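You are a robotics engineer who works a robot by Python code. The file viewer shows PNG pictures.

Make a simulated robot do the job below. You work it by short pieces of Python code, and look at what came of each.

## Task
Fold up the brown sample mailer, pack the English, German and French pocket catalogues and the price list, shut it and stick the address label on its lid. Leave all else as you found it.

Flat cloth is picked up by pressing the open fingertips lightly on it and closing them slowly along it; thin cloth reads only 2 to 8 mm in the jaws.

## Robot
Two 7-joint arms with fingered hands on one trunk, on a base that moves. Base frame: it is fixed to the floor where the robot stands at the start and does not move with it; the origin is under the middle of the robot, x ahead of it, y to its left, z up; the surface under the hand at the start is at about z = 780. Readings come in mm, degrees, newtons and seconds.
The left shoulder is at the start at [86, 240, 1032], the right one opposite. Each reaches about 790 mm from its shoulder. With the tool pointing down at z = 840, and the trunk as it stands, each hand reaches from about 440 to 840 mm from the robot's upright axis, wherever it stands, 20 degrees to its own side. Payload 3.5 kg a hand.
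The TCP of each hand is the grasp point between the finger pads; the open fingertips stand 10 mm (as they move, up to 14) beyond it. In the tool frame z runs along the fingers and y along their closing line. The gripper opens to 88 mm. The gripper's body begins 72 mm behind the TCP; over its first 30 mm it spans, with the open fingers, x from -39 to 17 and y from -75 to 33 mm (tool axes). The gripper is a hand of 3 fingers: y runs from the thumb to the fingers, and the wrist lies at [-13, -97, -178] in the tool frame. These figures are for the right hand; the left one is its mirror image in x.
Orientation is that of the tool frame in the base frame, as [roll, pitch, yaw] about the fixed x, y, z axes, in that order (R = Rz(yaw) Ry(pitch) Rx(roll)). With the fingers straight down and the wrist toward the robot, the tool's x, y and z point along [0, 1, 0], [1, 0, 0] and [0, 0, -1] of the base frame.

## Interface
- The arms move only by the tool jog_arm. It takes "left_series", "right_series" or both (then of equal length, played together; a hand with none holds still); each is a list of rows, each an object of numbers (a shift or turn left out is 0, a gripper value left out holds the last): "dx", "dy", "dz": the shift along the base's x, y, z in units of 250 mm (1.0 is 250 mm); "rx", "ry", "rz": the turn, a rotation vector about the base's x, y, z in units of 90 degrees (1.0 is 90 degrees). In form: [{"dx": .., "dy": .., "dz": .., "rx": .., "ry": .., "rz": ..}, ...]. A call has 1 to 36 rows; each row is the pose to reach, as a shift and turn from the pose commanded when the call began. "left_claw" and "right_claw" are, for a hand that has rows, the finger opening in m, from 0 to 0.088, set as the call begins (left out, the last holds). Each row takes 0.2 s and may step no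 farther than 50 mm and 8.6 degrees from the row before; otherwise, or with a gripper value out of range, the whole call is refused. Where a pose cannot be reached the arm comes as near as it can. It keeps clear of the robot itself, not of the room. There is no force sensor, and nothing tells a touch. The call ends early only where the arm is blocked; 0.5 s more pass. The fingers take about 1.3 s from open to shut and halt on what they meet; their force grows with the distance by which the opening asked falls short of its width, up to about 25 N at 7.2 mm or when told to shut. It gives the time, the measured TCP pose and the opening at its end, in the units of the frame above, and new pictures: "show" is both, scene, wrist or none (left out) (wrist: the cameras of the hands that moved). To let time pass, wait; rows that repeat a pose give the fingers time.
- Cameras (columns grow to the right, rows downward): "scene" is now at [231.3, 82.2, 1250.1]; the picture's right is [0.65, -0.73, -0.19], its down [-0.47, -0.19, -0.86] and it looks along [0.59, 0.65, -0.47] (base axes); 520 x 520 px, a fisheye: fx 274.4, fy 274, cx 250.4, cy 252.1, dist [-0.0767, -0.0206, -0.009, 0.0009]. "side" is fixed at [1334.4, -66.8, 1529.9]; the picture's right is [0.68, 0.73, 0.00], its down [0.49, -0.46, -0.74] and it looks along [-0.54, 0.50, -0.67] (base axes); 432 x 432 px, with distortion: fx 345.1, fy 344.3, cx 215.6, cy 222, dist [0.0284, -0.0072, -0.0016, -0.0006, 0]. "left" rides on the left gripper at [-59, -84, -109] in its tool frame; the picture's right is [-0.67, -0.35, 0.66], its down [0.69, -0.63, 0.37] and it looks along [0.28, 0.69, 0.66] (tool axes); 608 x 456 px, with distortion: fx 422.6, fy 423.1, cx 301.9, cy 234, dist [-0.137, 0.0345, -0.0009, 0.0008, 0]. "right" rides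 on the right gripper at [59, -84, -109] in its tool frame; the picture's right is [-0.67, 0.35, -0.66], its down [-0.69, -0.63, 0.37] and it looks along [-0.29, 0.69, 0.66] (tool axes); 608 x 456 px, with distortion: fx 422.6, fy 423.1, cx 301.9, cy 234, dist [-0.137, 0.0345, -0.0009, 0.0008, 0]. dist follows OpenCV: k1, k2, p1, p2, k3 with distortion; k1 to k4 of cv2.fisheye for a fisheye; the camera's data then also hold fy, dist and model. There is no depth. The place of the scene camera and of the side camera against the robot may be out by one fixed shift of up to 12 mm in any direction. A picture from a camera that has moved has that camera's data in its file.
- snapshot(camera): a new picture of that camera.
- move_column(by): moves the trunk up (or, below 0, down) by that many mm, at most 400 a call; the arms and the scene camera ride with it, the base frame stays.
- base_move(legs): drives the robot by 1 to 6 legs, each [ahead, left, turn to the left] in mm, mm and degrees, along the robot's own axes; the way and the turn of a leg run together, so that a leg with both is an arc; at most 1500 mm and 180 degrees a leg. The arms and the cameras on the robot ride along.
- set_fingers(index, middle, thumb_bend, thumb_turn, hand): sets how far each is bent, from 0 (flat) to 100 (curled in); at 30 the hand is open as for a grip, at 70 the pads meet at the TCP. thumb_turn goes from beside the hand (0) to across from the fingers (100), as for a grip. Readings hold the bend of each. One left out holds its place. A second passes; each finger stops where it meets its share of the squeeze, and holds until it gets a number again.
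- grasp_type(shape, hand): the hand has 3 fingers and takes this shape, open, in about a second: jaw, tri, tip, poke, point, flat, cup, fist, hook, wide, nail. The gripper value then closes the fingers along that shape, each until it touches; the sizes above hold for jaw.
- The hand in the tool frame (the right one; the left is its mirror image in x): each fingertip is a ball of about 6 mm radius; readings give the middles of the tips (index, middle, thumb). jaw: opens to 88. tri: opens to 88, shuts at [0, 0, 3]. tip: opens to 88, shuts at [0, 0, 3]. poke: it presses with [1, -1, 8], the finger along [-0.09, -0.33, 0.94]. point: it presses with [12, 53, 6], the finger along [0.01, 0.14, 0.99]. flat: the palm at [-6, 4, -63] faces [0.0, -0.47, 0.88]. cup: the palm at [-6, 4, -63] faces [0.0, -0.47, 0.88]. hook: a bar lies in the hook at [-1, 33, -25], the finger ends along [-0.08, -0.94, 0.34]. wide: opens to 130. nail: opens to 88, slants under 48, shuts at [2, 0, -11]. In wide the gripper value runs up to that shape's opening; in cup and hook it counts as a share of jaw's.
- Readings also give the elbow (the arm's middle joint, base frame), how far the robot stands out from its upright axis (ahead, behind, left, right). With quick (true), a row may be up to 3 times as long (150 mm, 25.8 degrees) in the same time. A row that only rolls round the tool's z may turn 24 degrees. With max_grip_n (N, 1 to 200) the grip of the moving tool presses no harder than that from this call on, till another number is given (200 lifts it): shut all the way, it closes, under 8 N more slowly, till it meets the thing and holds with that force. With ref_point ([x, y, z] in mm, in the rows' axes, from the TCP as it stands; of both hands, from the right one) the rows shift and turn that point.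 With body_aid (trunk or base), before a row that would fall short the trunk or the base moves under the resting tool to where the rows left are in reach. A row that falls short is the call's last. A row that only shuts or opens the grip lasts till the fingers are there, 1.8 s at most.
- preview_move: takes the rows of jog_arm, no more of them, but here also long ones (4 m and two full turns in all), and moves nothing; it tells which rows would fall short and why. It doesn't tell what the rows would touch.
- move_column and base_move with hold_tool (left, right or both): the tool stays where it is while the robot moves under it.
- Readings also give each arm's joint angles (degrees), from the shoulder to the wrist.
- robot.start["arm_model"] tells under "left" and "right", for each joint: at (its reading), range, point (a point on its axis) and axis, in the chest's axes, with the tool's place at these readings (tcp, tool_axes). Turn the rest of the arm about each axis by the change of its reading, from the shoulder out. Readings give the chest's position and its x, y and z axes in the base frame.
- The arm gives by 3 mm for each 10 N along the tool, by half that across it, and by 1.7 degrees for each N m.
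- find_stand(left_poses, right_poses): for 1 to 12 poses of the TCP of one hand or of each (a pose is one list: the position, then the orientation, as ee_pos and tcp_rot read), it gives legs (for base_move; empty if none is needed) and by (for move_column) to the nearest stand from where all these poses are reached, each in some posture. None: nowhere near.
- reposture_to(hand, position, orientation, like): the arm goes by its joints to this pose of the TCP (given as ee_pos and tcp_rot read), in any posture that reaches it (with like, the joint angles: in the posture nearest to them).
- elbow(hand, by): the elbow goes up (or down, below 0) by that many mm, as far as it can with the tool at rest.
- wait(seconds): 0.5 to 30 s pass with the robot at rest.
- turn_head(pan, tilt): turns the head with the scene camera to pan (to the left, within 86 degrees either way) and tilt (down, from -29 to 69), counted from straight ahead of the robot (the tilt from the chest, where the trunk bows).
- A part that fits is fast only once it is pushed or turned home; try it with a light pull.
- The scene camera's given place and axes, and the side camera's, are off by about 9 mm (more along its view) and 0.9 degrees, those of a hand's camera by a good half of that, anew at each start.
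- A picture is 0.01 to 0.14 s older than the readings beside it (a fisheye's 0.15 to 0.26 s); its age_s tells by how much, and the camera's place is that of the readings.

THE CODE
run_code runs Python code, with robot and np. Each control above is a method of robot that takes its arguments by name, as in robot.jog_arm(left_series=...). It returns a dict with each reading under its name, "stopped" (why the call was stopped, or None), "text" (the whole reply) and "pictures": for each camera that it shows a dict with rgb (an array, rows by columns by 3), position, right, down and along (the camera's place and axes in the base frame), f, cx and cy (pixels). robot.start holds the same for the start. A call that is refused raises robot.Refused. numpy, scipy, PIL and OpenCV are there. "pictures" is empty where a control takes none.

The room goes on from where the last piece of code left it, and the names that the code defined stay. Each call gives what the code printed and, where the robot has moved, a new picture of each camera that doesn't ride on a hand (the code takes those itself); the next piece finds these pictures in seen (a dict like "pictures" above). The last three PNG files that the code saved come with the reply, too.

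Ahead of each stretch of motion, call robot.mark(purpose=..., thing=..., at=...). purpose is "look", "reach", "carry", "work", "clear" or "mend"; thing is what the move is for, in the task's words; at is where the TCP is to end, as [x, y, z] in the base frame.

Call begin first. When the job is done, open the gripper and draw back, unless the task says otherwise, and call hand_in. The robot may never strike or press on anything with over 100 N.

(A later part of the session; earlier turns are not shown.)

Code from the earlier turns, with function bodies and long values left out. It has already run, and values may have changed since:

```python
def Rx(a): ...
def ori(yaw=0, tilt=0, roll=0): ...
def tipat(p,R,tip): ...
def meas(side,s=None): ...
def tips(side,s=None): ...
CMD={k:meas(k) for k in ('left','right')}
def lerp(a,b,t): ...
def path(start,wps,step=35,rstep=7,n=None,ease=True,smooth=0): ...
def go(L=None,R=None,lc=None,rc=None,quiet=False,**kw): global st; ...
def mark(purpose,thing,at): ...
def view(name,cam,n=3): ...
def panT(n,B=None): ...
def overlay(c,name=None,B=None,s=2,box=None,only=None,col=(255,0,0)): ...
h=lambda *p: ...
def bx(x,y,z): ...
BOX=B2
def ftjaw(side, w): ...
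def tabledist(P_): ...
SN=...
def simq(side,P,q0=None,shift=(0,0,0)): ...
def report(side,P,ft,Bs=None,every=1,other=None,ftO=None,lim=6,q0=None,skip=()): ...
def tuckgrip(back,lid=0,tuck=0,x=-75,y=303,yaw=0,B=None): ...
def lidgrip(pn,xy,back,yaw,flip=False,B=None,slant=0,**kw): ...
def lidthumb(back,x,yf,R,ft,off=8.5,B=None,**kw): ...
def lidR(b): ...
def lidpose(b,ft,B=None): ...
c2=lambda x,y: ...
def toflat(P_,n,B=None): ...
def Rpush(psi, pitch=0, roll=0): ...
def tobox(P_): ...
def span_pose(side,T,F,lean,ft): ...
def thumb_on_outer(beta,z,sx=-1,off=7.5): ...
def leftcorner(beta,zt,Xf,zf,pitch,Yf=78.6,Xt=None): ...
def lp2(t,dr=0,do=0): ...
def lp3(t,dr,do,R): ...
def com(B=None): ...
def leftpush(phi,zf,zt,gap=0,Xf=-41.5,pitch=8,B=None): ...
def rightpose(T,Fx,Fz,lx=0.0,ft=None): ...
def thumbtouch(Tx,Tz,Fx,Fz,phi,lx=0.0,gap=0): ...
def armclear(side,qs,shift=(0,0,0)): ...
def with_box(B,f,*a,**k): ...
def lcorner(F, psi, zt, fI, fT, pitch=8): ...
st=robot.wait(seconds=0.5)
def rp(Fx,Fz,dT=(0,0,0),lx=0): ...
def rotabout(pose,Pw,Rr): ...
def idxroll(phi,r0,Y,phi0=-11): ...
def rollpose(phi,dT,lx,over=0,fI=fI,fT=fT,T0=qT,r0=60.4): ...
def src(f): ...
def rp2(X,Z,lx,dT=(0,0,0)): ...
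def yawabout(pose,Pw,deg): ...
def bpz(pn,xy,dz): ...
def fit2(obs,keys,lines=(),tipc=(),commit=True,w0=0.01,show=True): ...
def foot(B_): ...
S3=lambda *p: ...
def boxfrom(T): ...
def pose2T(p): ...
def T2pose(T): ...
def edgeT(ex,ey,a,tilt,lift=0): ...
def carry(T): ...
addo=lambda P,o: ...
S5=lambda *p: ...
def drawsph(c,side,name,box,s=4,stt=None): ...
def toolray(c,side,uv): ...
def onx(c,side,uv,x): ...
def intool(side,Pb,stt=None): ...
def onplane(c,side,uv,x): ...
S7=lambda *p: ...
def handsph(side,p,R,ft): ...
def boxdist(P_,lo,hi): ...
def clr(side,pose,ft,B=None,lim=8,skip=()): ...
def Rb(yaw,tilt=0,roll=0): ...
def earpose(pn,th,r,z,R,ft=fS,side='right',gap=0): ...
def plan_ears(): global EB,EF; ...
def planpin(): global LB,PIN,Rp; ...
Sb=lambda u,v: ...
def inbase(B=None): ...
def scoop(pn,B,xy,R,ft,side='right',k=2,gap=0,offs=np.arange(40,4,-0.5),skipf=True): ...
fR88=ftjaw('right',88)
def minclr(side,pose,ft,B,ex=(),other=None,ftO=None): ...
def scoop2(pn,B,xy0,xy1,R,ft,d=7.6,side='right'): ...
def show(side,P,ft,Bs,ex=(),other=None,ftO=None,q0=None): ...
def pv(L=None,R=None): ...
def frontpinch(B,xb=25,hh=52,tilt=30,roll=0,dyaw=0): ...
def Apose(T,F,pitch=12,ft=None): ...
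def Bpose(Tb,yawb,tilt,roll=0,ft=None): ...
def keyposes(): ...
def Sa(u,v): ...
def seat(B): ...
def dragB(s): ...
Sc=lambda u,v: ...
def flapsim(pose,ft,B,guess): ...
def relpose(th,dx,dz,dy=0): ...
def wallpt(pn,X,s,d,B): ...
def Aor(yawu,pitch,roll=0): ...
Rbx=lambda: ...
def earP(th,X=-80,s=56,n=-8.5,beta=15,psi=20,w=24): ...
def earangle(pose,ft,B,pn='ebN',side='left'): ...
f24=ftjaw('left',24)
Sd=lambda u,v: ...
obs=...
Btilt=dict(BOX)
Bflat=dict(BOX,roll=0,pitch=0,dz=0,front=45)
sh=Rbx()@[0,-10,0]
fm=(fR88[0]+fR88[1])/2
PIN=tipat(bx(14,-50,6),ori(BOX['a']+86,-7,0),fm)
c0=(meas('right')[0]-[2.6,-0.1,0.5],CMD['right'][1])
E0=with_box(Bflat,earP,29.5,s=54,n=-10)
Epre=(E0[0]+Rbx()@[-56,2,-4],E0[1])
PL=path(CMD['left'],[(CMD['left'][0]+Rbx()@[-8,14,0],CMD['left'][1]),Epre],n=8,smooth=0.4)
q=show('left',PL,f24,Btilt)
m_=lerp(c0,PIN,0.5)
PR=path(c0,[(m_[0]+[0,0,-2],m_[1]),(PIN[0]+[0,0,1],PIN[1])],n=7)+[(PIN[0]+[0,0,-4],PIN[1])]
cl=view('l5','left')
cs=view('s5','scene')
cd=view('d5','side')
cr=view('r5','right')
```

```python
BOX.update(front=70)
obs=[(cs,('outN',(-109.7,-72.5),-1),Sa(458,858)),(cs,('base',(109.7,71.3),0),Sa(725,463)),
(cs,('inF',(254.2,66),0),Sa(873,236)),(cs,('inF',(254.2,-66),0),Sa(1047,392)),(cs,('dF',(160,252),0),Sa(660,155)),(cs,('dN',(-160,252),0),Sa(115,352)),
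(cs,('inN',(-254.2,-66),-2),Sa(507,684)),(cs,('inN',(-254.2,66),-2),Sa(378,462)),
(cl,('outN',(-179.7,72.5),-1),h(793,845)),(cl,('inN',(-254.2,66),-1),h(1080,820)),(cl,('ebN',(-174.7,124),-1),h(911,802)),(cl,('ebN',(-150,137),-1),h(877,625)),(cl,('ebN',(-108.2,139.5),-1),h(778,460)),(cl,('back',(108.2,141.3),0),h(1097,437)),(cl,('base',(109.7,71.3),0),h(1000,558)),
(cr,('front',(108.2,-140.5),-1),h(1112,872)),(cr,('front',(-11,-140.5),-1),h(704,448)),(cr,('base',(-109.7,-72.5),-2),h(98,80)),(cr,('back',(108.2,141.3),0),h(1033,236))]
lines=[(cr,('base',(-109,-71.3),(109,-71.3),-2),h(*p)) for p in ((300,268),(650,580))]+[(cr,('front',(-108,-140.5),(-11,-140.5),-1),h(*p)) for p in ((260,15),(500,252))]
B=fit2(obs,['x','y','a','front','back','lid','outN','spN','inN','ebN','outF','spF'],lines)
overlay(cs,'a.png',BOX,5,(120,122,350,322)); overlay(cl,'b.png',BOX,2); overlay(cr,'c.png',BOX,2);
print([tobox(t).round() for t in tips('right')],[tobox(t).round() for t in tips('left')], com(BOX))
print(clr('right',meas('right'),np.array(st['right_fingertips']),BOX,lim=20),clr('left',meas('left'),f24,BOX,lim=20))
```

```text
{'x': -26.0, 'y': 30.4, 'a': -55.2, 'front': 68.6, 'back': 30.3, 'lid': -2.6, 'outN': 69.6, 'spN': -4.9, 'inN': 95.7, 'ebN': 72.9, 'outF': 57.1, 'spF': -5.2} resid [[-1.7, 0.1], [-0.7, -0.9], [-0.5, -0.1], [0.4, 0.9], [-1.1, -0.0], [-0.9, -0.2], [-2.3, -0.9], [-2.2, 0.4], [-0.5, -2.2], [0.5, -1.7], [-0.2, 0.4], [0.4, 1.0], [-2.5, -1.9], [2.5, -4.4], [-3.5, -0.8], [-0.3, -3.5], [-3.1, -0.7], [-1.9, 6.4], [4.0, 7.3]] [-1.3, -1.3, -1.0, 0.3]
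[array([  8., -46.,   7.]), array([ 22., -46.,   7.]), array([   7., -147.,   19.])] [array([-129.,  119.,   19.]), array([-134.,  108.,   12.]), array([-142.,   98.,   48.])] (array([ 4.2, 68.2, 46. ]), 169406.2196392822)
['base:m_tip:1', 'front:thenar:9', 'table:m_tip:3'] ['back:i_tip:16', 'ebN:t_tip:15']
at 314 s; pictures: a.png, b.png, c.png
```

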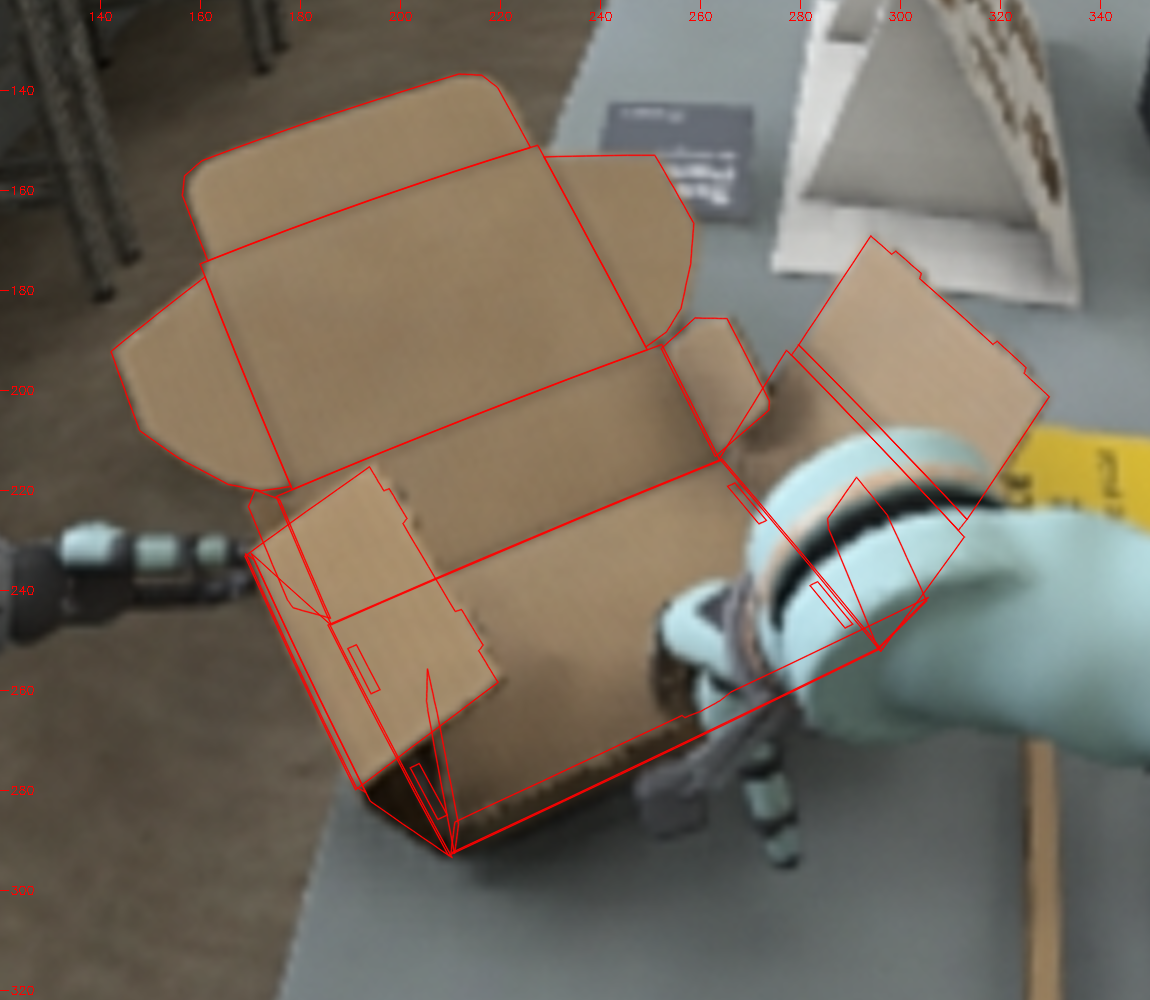

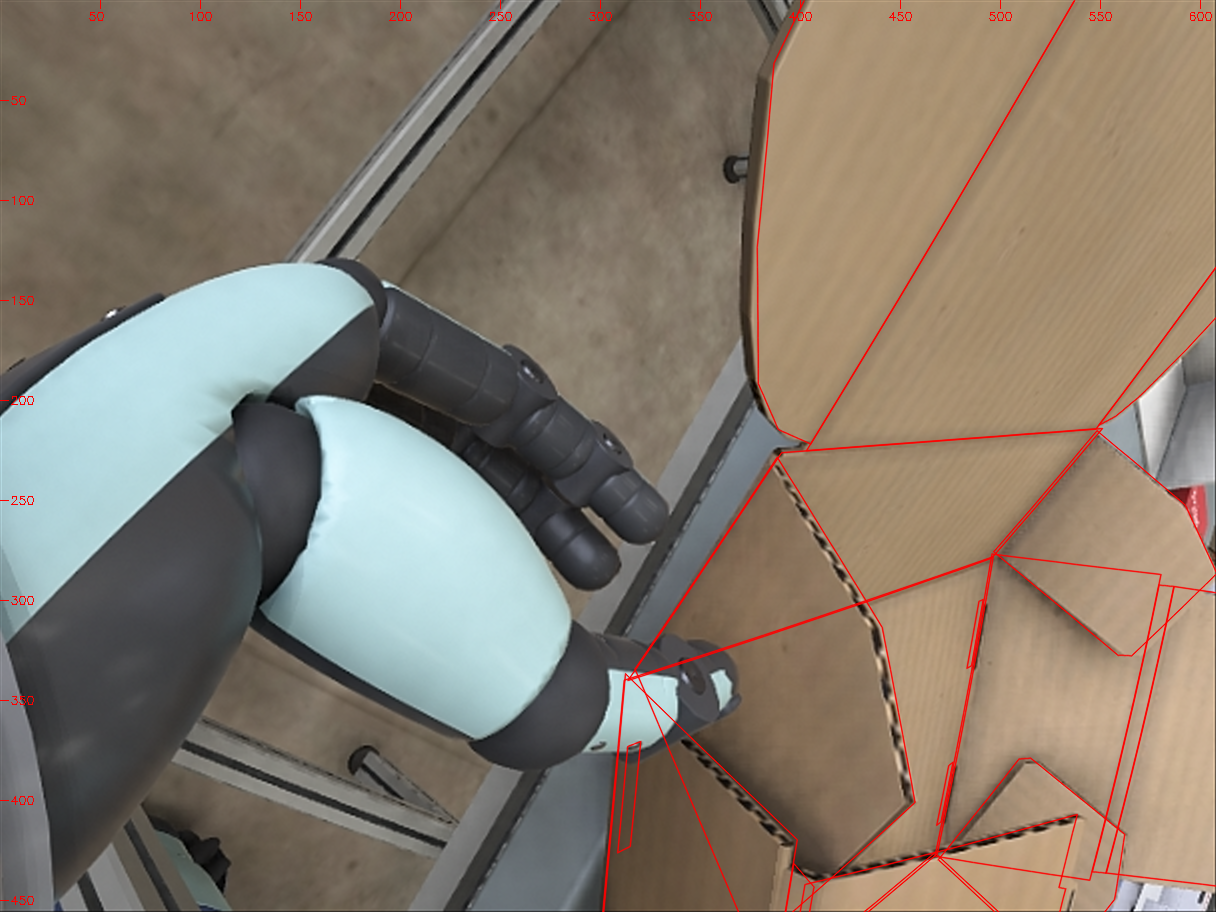

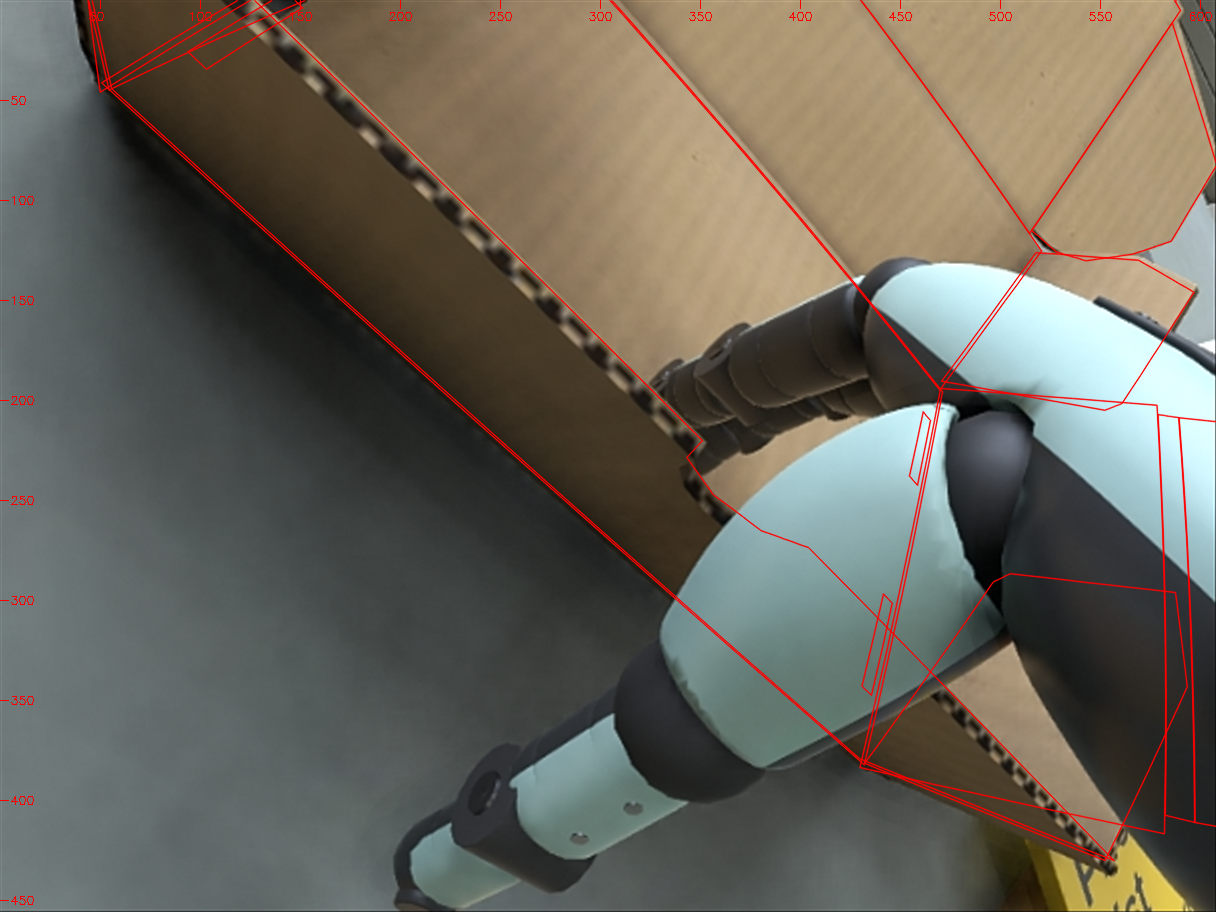

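```python
BOX.update(spN=3,inN=88,outF=55,spF=3)
def earP(th,X=-80,s=55,n=-8.5,beta=15,psi=20,w=24,gam_=7):
    t=np.radians(th); es=np.array([0,np.cos(t),np.sin(t)]); N=np.array([0,-np.sin(t),np.cos(t)]); ex=np.array([1.,0,0])
    b=np.radians(beta); u=-N*np.cos(b)+ex*np.sin(b); z=ex*np.cos(b)+N*np.sin(b); z=z*np.cos(np.radians(psi))-es*np.sin(np.radians(psi))
    R=Rbx()@Rx(gam_)@np.c_[np.cross(u,z),u,z]; f=ftjaw('left',w)
    F=np.array([X,71.3,-1])+es*s+N*(n+1)
    return tipat(bx(*F),R,(f[0]+f[1])/2)
offL=meas('left')[0]-CMD['left'][0]; print(offL)
E0=earP(30.3,n=-9.5); E1=earP(30.3,X=-112,n=-11.5)
B=dict(BOX); B['ebN']=earangle(E0,f24,B); print(B['ebN'],[tobox(E0[0]+E0[1]@f).round().tolist() for f in f24],clr('left',E0,f24,B,lim=7))
PE=path(CMD['left'],addo([E1,E0],-offL),step=11,smooth=0.5)
show('left',addo(PE,offL),f24,BOX,ex=[('ebN',('t',))])
t=pv(L=PE); print(t)
if 'every row is in reach' in t:
    mark('work','sample mailer: take the back-left ear in against its wall',E0[0])
    go(L=PE); BOX['ebN']=B['ebN']
    cl=view('l6','left'); cs=view('s6','scene')
    overlay(cs,'a.png',BOX,5,(120,122,350,322)); overlay(cl,'b.png',BOX,2)
```

```text
[ 1.  -4.3  1.7]
139.0 [[-78.0, 128.0, 24.0], [-82.0, 118.0, 15.0], [-89.0, 103.0, 49.0]] ['back:i_tip:0', 'lid:i_tip:4', 'ebN:t_tip:0']
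0 [-12. 202. 814.] (10.5, 'ebN:i_tip') [  86.   61. -128.   72.   37.   49.  165.] err 0
1 [ -3. 197. 815.] (3.7, 'ebN:i_tip') [  85.   61. -126.   71.   39.   46.  162.] err 0
2 [  5. 189. 815.] (1.7, 'back:i_tip') [  85.   60. -125.   71.   40.   44.  161.] err 0
3 [ 10. 181. 816.] (1.0, 'back:i_tip') [  86.   58. -125.   70.   41.   44.  162.] err 0
4 [ 16. 172. 817.] (0.4, 'back:i_tip') [  86.   57. -124.   70.   41.   43.  163.] err 0
5 [ 19. 167. 817.] (0.0, 'back:i_tip') [  86.   56. -124.   69.   42.   42.  163.] err 0
every row is in reach
  >> left joints allow a turn about the tool's z of: [80.0, -10.0]
left tcp [ 18.  169.7 815.7] off [-0.1 -1.8  0.5] ang 0.1 w 25.6 q [  86.   58. -124.   71.   41.   42.  162.] elbow [-276.  360. 1105.]
    tips [[34.1, 170.0, 804.8], [22.6, 168.1, 796.3], [5.9, 166.7, 830.8]] tool [[-5.3, 18.5, 2.7], [9.1, 17.6, 2.7], [-0.1, -19.6, 0.7]] [59.0, 59.0, 58.0, 100.0]
right tcp [-99.2 -32.2 797.5] off [1.7 1.6 4.6] ang 1.4 w 87.9 q [ 69.  31. -67.  99.  65. -84.  76.] elbow [-240. -362.  992.]
    tips [[-59.0, -1.9, 790.4], [-51.6, -13.8, 789.1], [-142.4, -58.2, 801.9]] tool [[5.3, 50.6, 2.0], [-8.7, 50.9, 3.4], [-0.1, -50.6, 0.6]] [30.0, 29.0, 30.0, 97.0]
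at 316 s; pictures: scene, side, a.png, b.png
```

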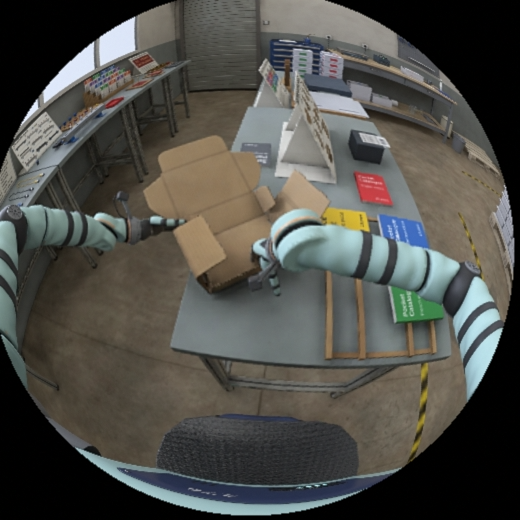

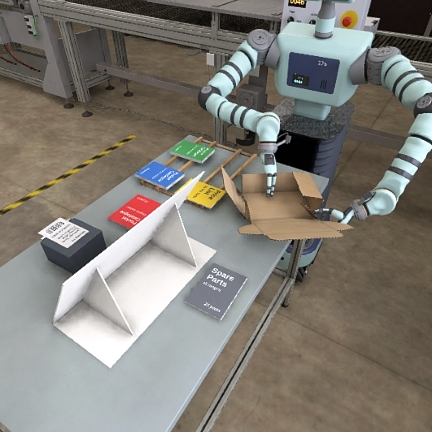

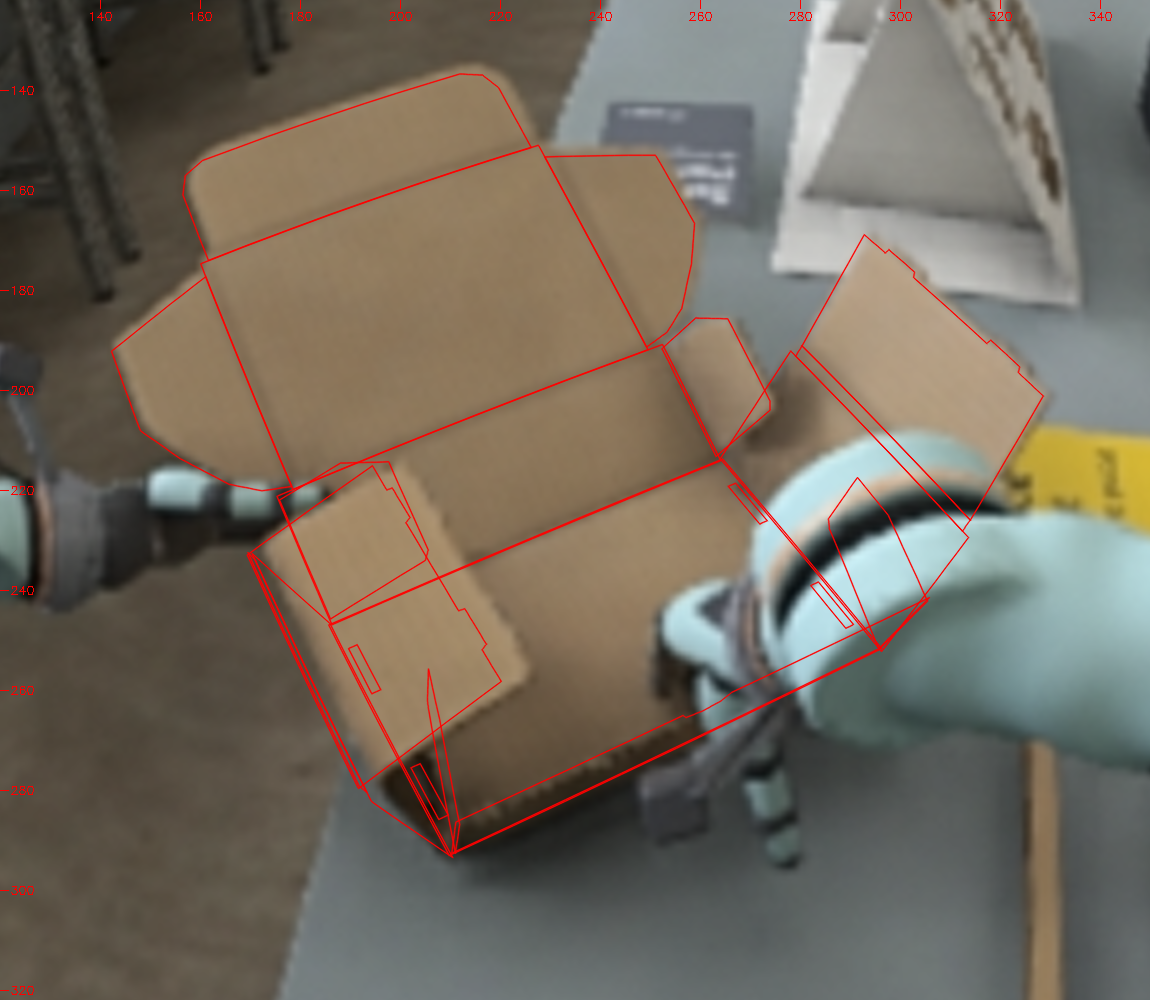

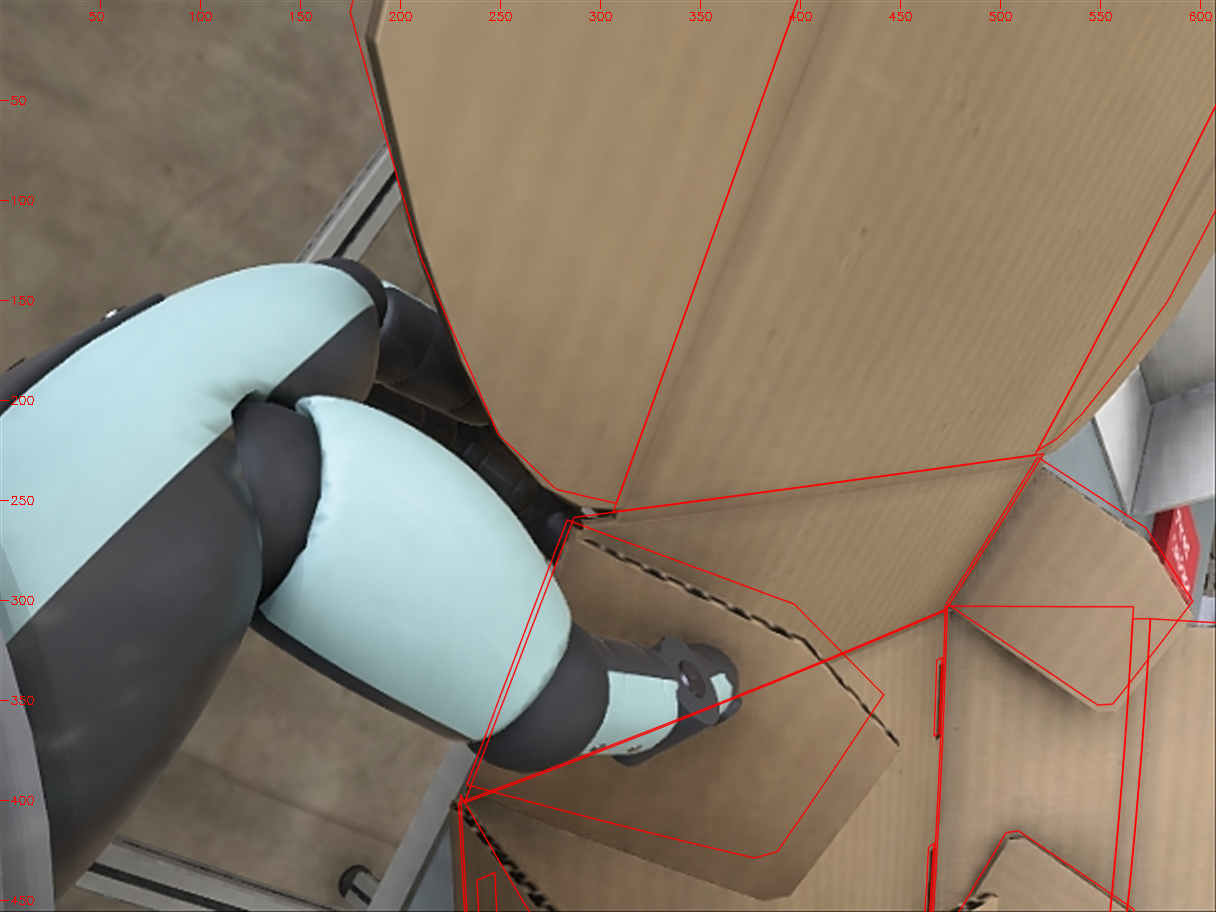

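```python
obs=[(cs,('inN',(-254.2,-66),-2),Sa(530,672)),(cs,('inN',(-254.2,66),-2),Sa(402,452)),(cs,('outN',(-179.7,-72.5),-1),Sa(380,785)),(cs,('dN',(-160,252),0),Sa(112,345)),(cs,('dF',(160,252),0),Sa(663,147)),
(cl,('ebN',(-174.7,124),-1),h(899,745)),(cl,('ebN',(-150,137),-1),h(803,640)),(cl,('ebN',(-108.2,139.5),-1),h(575,534)),(cl,('back',(108.2,141.3),0),h(1040,464)),(cl,('base',(109.7,71.3),0),h(947,607)),(cl,('outN',(-109.7,72.5),-1),h(455,803)),(cl,('inN',(-254.2,66),-1),h(998,900))]
B=fit2(obs,['x','y','back','lid','outN','inN','ebN'],w0=0.1)
def Bp(th,s=55,X=-72,yawb=82,tilt=46,d=8.5,B=None):
    B=dict(B or BOX,front=th); return tipat(wallpt('front',X,s,d,B),ori(yawb+B['a'],tilt,0),fR88[2])
Bst=tipat(bx(-72,-138,40),ori(82+BOX['a'],42,0),fR88[2])
c0=CMD['right']
w1=tipat(bx(5,-147,24),lerp(c0,Bst,0.3)[1],fR88[2]); w2=tipat(bx(-15,-146,34),lerp(c0,Bst,0.72)[1],fR88[2])
PR=path(c0,[w1,w2,Bst],step=25,rstep=7.5,smooth=0.8)
for p in PR: print([tobox(p[0]+p[1]@f).round().tolist() for f in fR88[[0,2]]],clr('right',p,fR88,BOX,lim=14),clr('right',p,fR88,dict(BOX,front=38),lim=2))
q=show('right',PR[-3:],fR88,BOX); print(pv(R=PR))
```

```text
{'x': -26.9, 'y': 29.2, 'back': 31.2, 'lid': 1.1, 'outN': 76.4, 'inN': 88.7, 'ebN': 131.1} resid [[-0.0, 1.2], [-0.8, 2.5], [1.8, 1.6], [-0.4, -0.0], [-0.3, 0.1], [-0.8, 0.0], [0.1, 0.2], [-1.3, 0.2], [3.0, -2.5], [0.1, 2.4], [1.2, -1.0], [0.4, -0.2]] []
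[[8.0, -48.0, 10.0], [6.0, -147.0, 18.0]] ['base:m_tip:3', 'front:thenar:11', 'table:m_tip:5'] []
[[8.0, -48.0, 25.0], [5.0, -147.0, 21.0]] [] []
[[6.0, -49.0, 40.0], [2.0, -147.0, 25.0]] [] []
[[1.0, -52.0, 54.0], [-3.0, -147.0, 28.0]] [] []
[[-5.0, -55.0, 68.0], [-10.0, -147.0, 31.0]] [] []
[[-16.0, -58.0, 81.0], [-21.0, -145.0, 34.0]] [] []
[[-35.0, -60.0, 91.0], [-40.0, -143.0, 36.0]] [] []
[[-56.0, -63.0, 101.0], [-61.0, -140.0, 39.0]] ['inN:i_tip:7'] []
[[-67.0, -64.0, 106.0], [-72.0, -138.0, 40.0]] ['inN:i_tip:12'] []
0 [-131.   -1.  848.] (20.2, 'inN:i4') [ 54.  30. -70. 119.   7. -82.  98.] err 0
1 [-143.   17.  854.] (7.4, 'inN:i_tip') [ 52.  27. -72. 118.  -1. -84. 101.] err 0
2 [-149.   26.  857.] (11.9, 'inN:i_tip') [ 51.  25. -73. 117.  -5. -85. 102.] err 0
every row is in reach
at 316 s; pictures: scene, side
```

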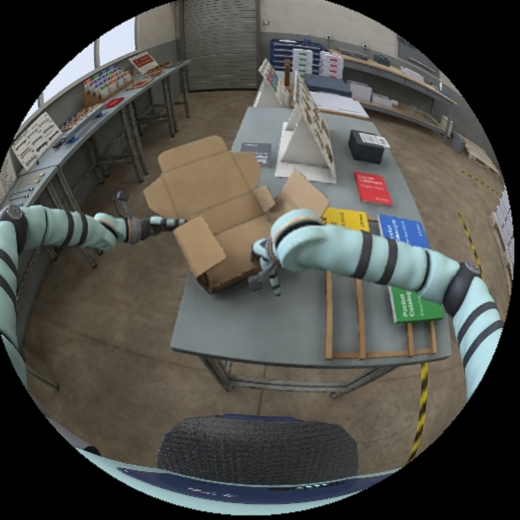

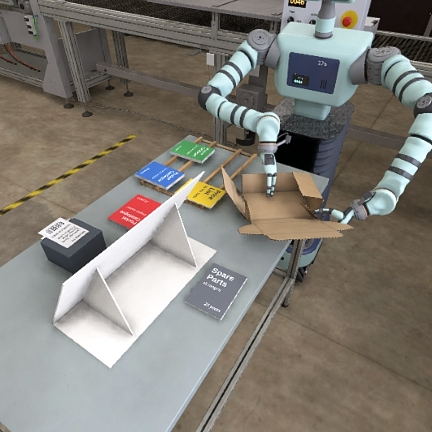

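```python
Bst=tipat(bx(-72,-136,44),ori(82+BOX['a'],45,0),fR88[2])
w1=tipat(bx(6,-147,25),lerp(c0,Bst,0.32)[1],fR88[2]); w2=tipat(bx(-10,-146,38),lerp(c0,Bst,0.76)[1],fR88[2])
PR=path(c0,[w1,w2,Bst],step=25,rstep=7.5,smooth=0.8)
print([minclr('right',p,fR88,BOX) for p in PR])
mark('reach','sample mailer: front wall',Bst[0])
go(R=PR)
cl=view('l7','left'); cs=view('s7','scene'); cr=view('r7','right')
overlay(cs,'a.png',BOX,5,(120,122,350,322)); overlay(cl,'b.png',BOX,2); overlay(cr,'c.png',BOX,2);
```

```text
[(3.9, 'base:m_tip'), (17.4, 'table:t_tip'), (21.4, 'table:t_tip'), (25.4, 'table:t_tip'), (29.5, 'table:t_tip'), (33.0, 'table:t_tip'), (26.0, 'inN:i_tip'), (15.4, 'inN:i_tip'), (19.6, 'inN:i_tip')]
  >> right joints allow a turn about the tool's z of: [50.0, -150.0]
left tcp [ 18.5 169.6 815.5] off [ 0.4 -1.9  0.3] ang 0.1 w 23.8 q [  86.   58. -124.   71.   41.   42.  162.] elbow [-276.  360. 1105.]
    tips [[34.6, 169.9, 804.6], [23.1, 168.0, 796.1], [7.8, 165.1, 829.2]] tool [[-5.3, 18.5, 2.7], [9.1, 17.6, 2.7], [-0.1, -17.8, 2.4]] [59.0, 59.0, 60.0, 100.0]
right tcp [-147.9   26.5  861.1] off [ 0.8  0.2 -1.4] ang 0.3 w 87.9 q [ 48.  24. -72. 118. -11. -82. 100.] elbow [-317. -359.  892.]
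    tips [[-117.0, 48.0, 895.4], [-109.2, 34.4, 893.5], [-179.4, 11.2, 825.7]] tool [[5.3, 50.6, 2.0], [-10.3, 49.9, 4.0], [0.5, -49.8, 0.4]] [30.0, 30.0, 30.0, 97.0]
at 318 s; pictures: scene, side, a.png, b.png, c.png
```

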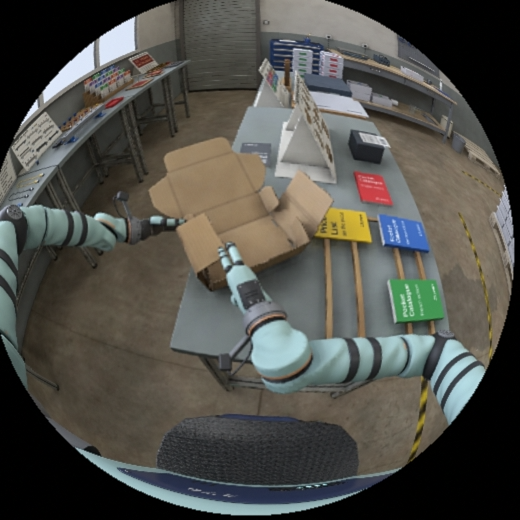

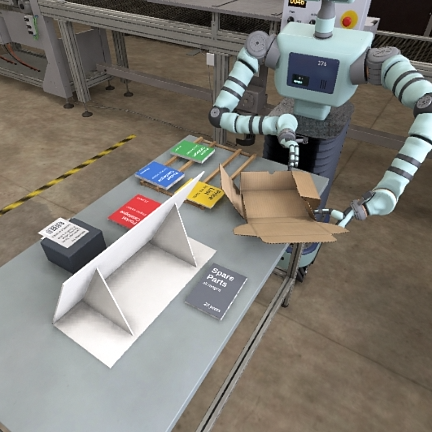

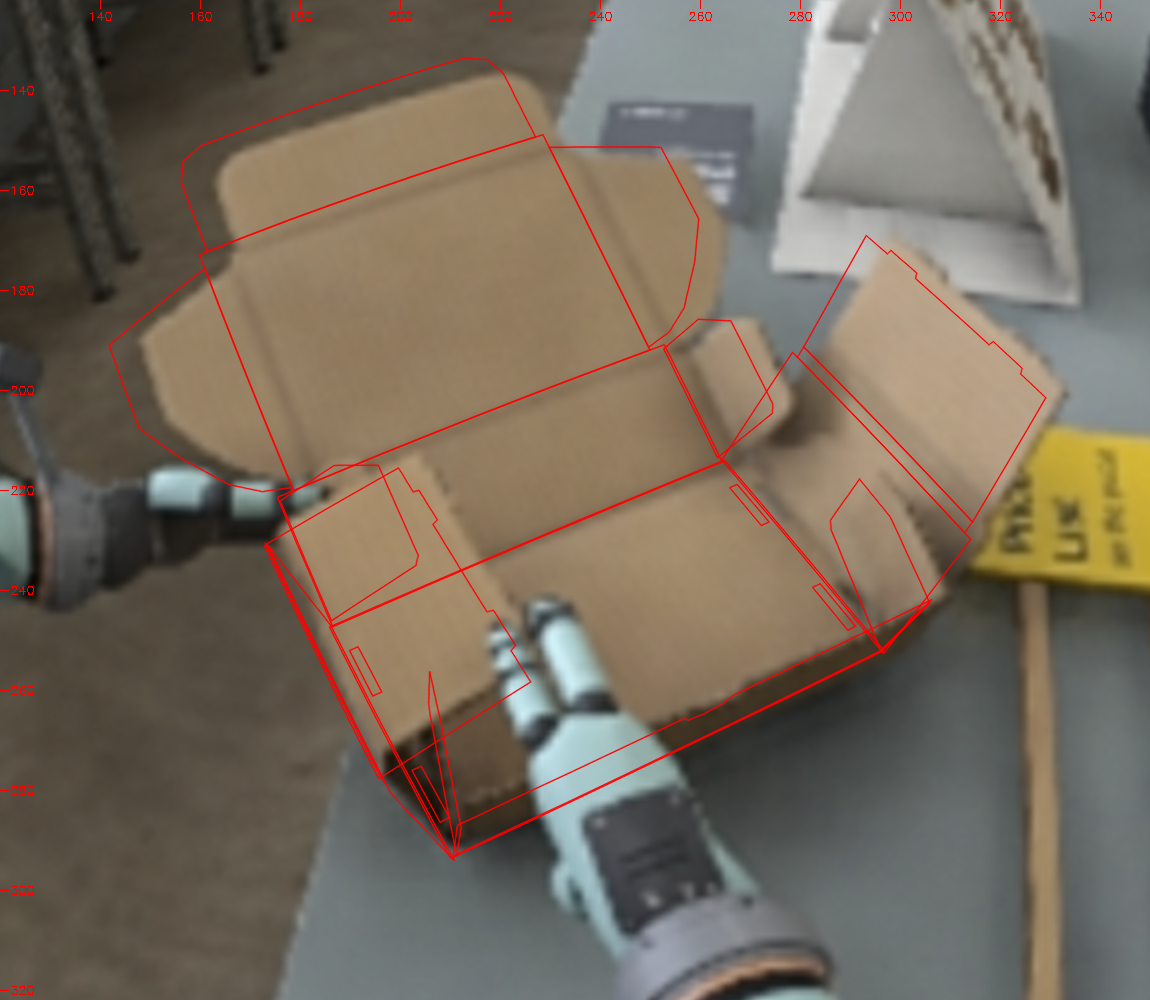

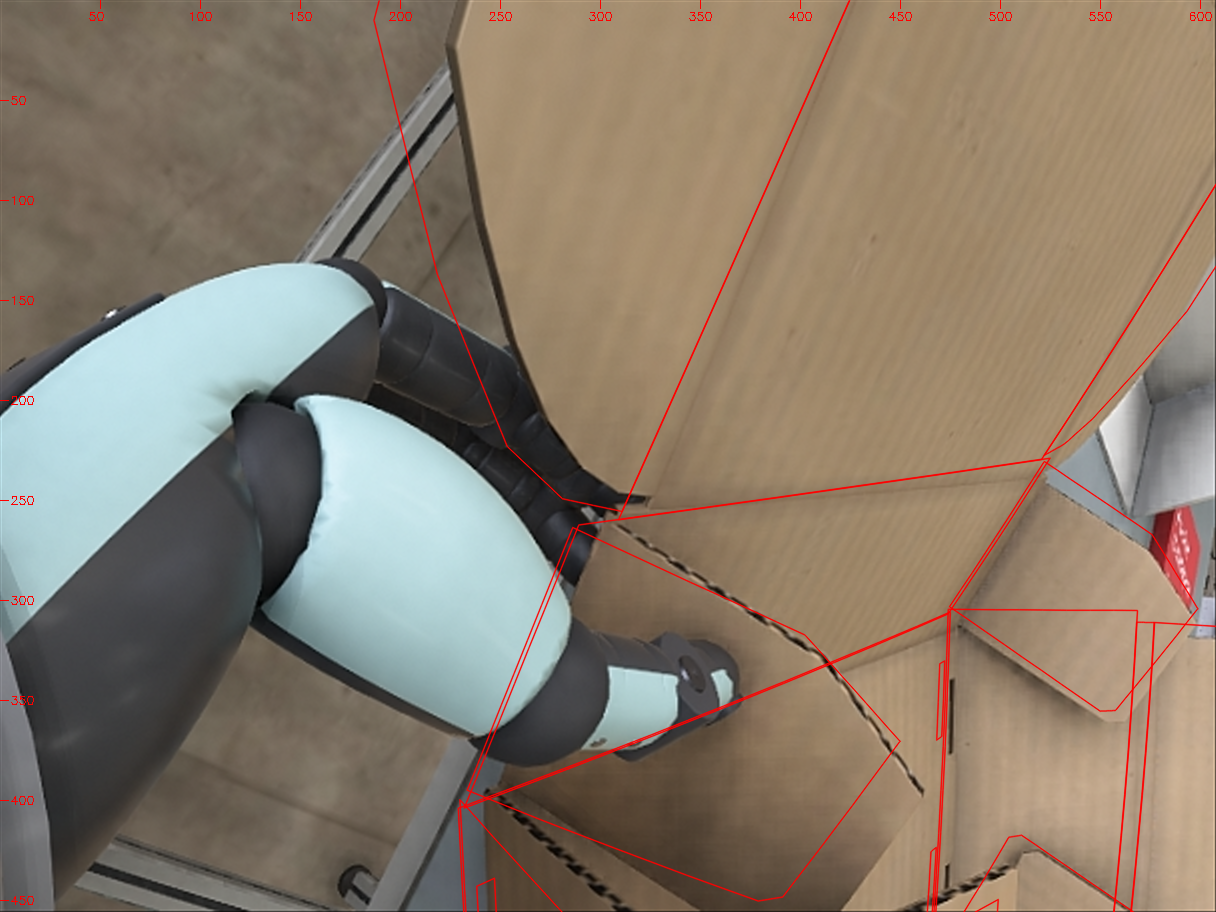

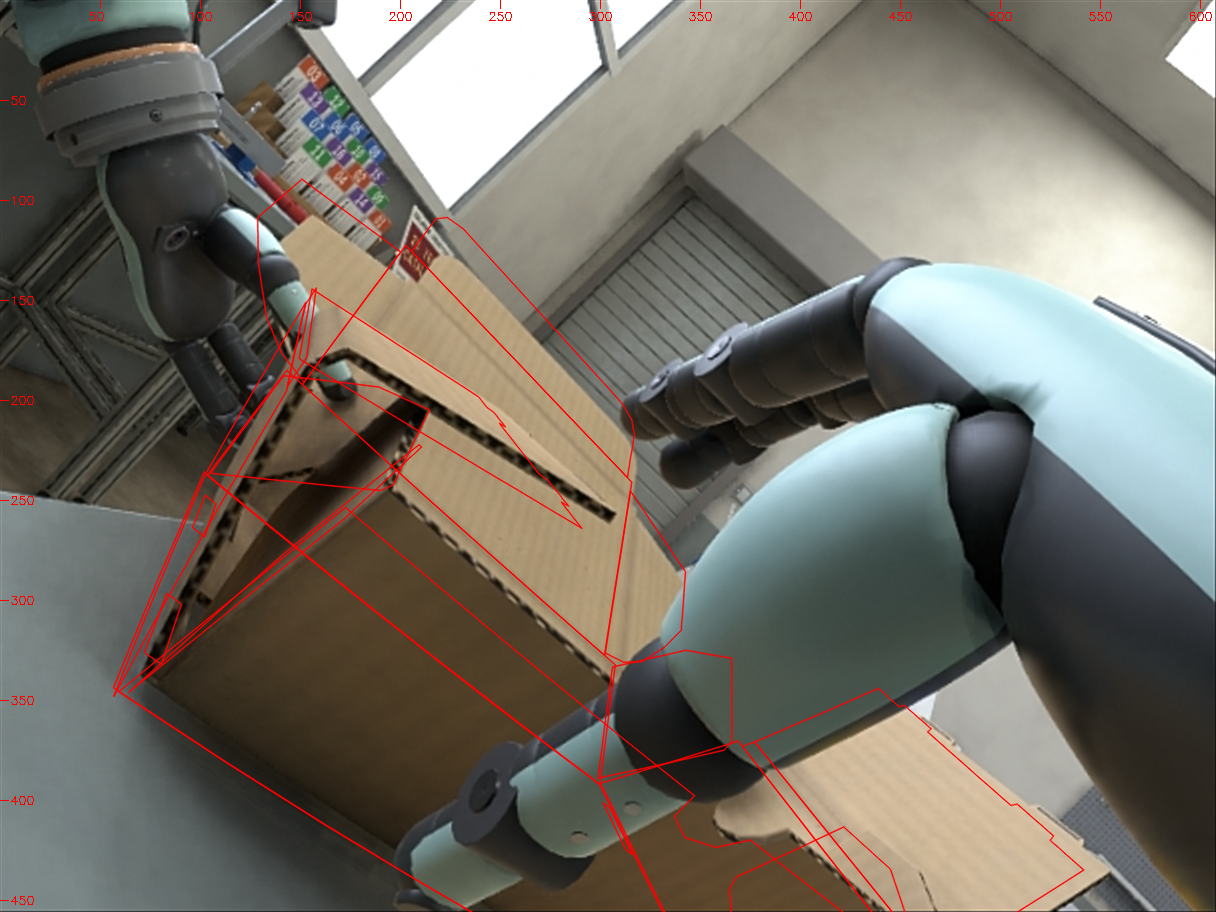

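```python
obs=[(cs,('inN',(-254.2,66),-2),Sa(420,447)),(cs,('outN',(-179.7,-72.5),-1),Sa(385,765)),(cs,('dN',(-160,252),0),Sa(142,342)),(cs,('dF',(160,252),0),Sa(683,156)),(cs,('inF',(254.2,66),0),Sa(897,240)),(cs,('inF',(254.2,-66),0),Sa(1068,392)),(cs,('base',(109.7,71.3),0),Sa(742,458)),(cs,('front',(108.2,-140.5),0),Sa(947,597)),
(cl,('ebN',(-174.7,124),-1),h(923,794)),(cl,('ebN',(-150,137),-1),h(823,657)),(cl,('ebN',(-108.2,139.5),-1),h(608,520)),(cl,('back',(108.2,141.3),0),h(1048,478)),(cl,('base',(109.7,71.3),0),h(958,627)),(cl,('outN',(-109.7,72.5),-1),h(487,791)),(cl,('inN',(-254.2,66),-1),h(1015,868)),
(cr,('outN',(-109.7,-72.5),-1),h(147,677)),(cr,('outN',(-179.7,-72.5),-1),h(309,374)),(cr,('inN',(-254.2,-66),-1),h(612,518)),(cr,('inN',(-186.2,-68),-1),h(345,354)),(cr,('front',(-108.2,-140.5),-1),h(392,482)),(cr,('efN',(-150,-137),-1),h(425,410)),(cr,('inF',(254.2,-66),0),h(1110,875))]
B=fit2(obs,['x','y','a','roll','pitch','dz','front','back','lid','outN','spN','inN','ebN','efN','outF'],w0=0.03)
overlay(cs,'a.png',BOX,5,(120,122,350,322)); overlay(cl,'b.png',BOX,2); overlay(cr,'c.png',BOX,2);
ftL=np.array(st['left_fingertips']); Tb=panT('base',BOX); inv=lambda p:(np.linalg.inv(panT('base',BOX))@np.r_[p,1])[:3]
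print([inv(t).round() for t in tips('right')],[inv(t).round() for t in tips('left')],clr('left',meas('left'),ftL,BOX))
```

```text
{'x': -27.1, 'y': 21.5, 'a': -57.2, 'roll': -2.8, 'pitch': 0.0, 'dz': 2.8, 'front': 69.6, 'back': 31.8, 'lid': -1.1, 'outN': 74.6, 'spN': 35.1, 'inN': 58.5, 'ebN': 114.4, 'efN': 95.5, 'outF': 54.1} resid [[-0.7, 1.8], [0.2, 2.4], [-1.1, 0.1], [0.8, 0.6], [-1.5, -0.4], [-0.6, -0.0], [0.9, 1.4], [-0.4, -1.2], [-0.4, -0.0], [-0.0, -0.1], [-0.0, -0.1], [1.3, -0.9], [-0.6, 0.9], [1.0, -0.4], [1.2, -1.2], [-1.0, 3.8], [1.3, -2.7], [0.7, 1.3], [-0.9, -1.6], [-0.8, -0.1], [0.4, -0.4], [-1.2, 0.5]] []
[array([-71., -67., 107.]), array([-55., -67., 105.]), array([ -74., -135.,   34.])] [array([-91., 131.,  26.]), array([-96., 121.,  17.]), array([-102.,  105.,   49.])] ['back:i_tip:2', 'lid:i_tip:3', 'ebN:t_tip:-3', 'dN:i4:5']
at 318 s; pictures: a.png, b.png, c.png
```

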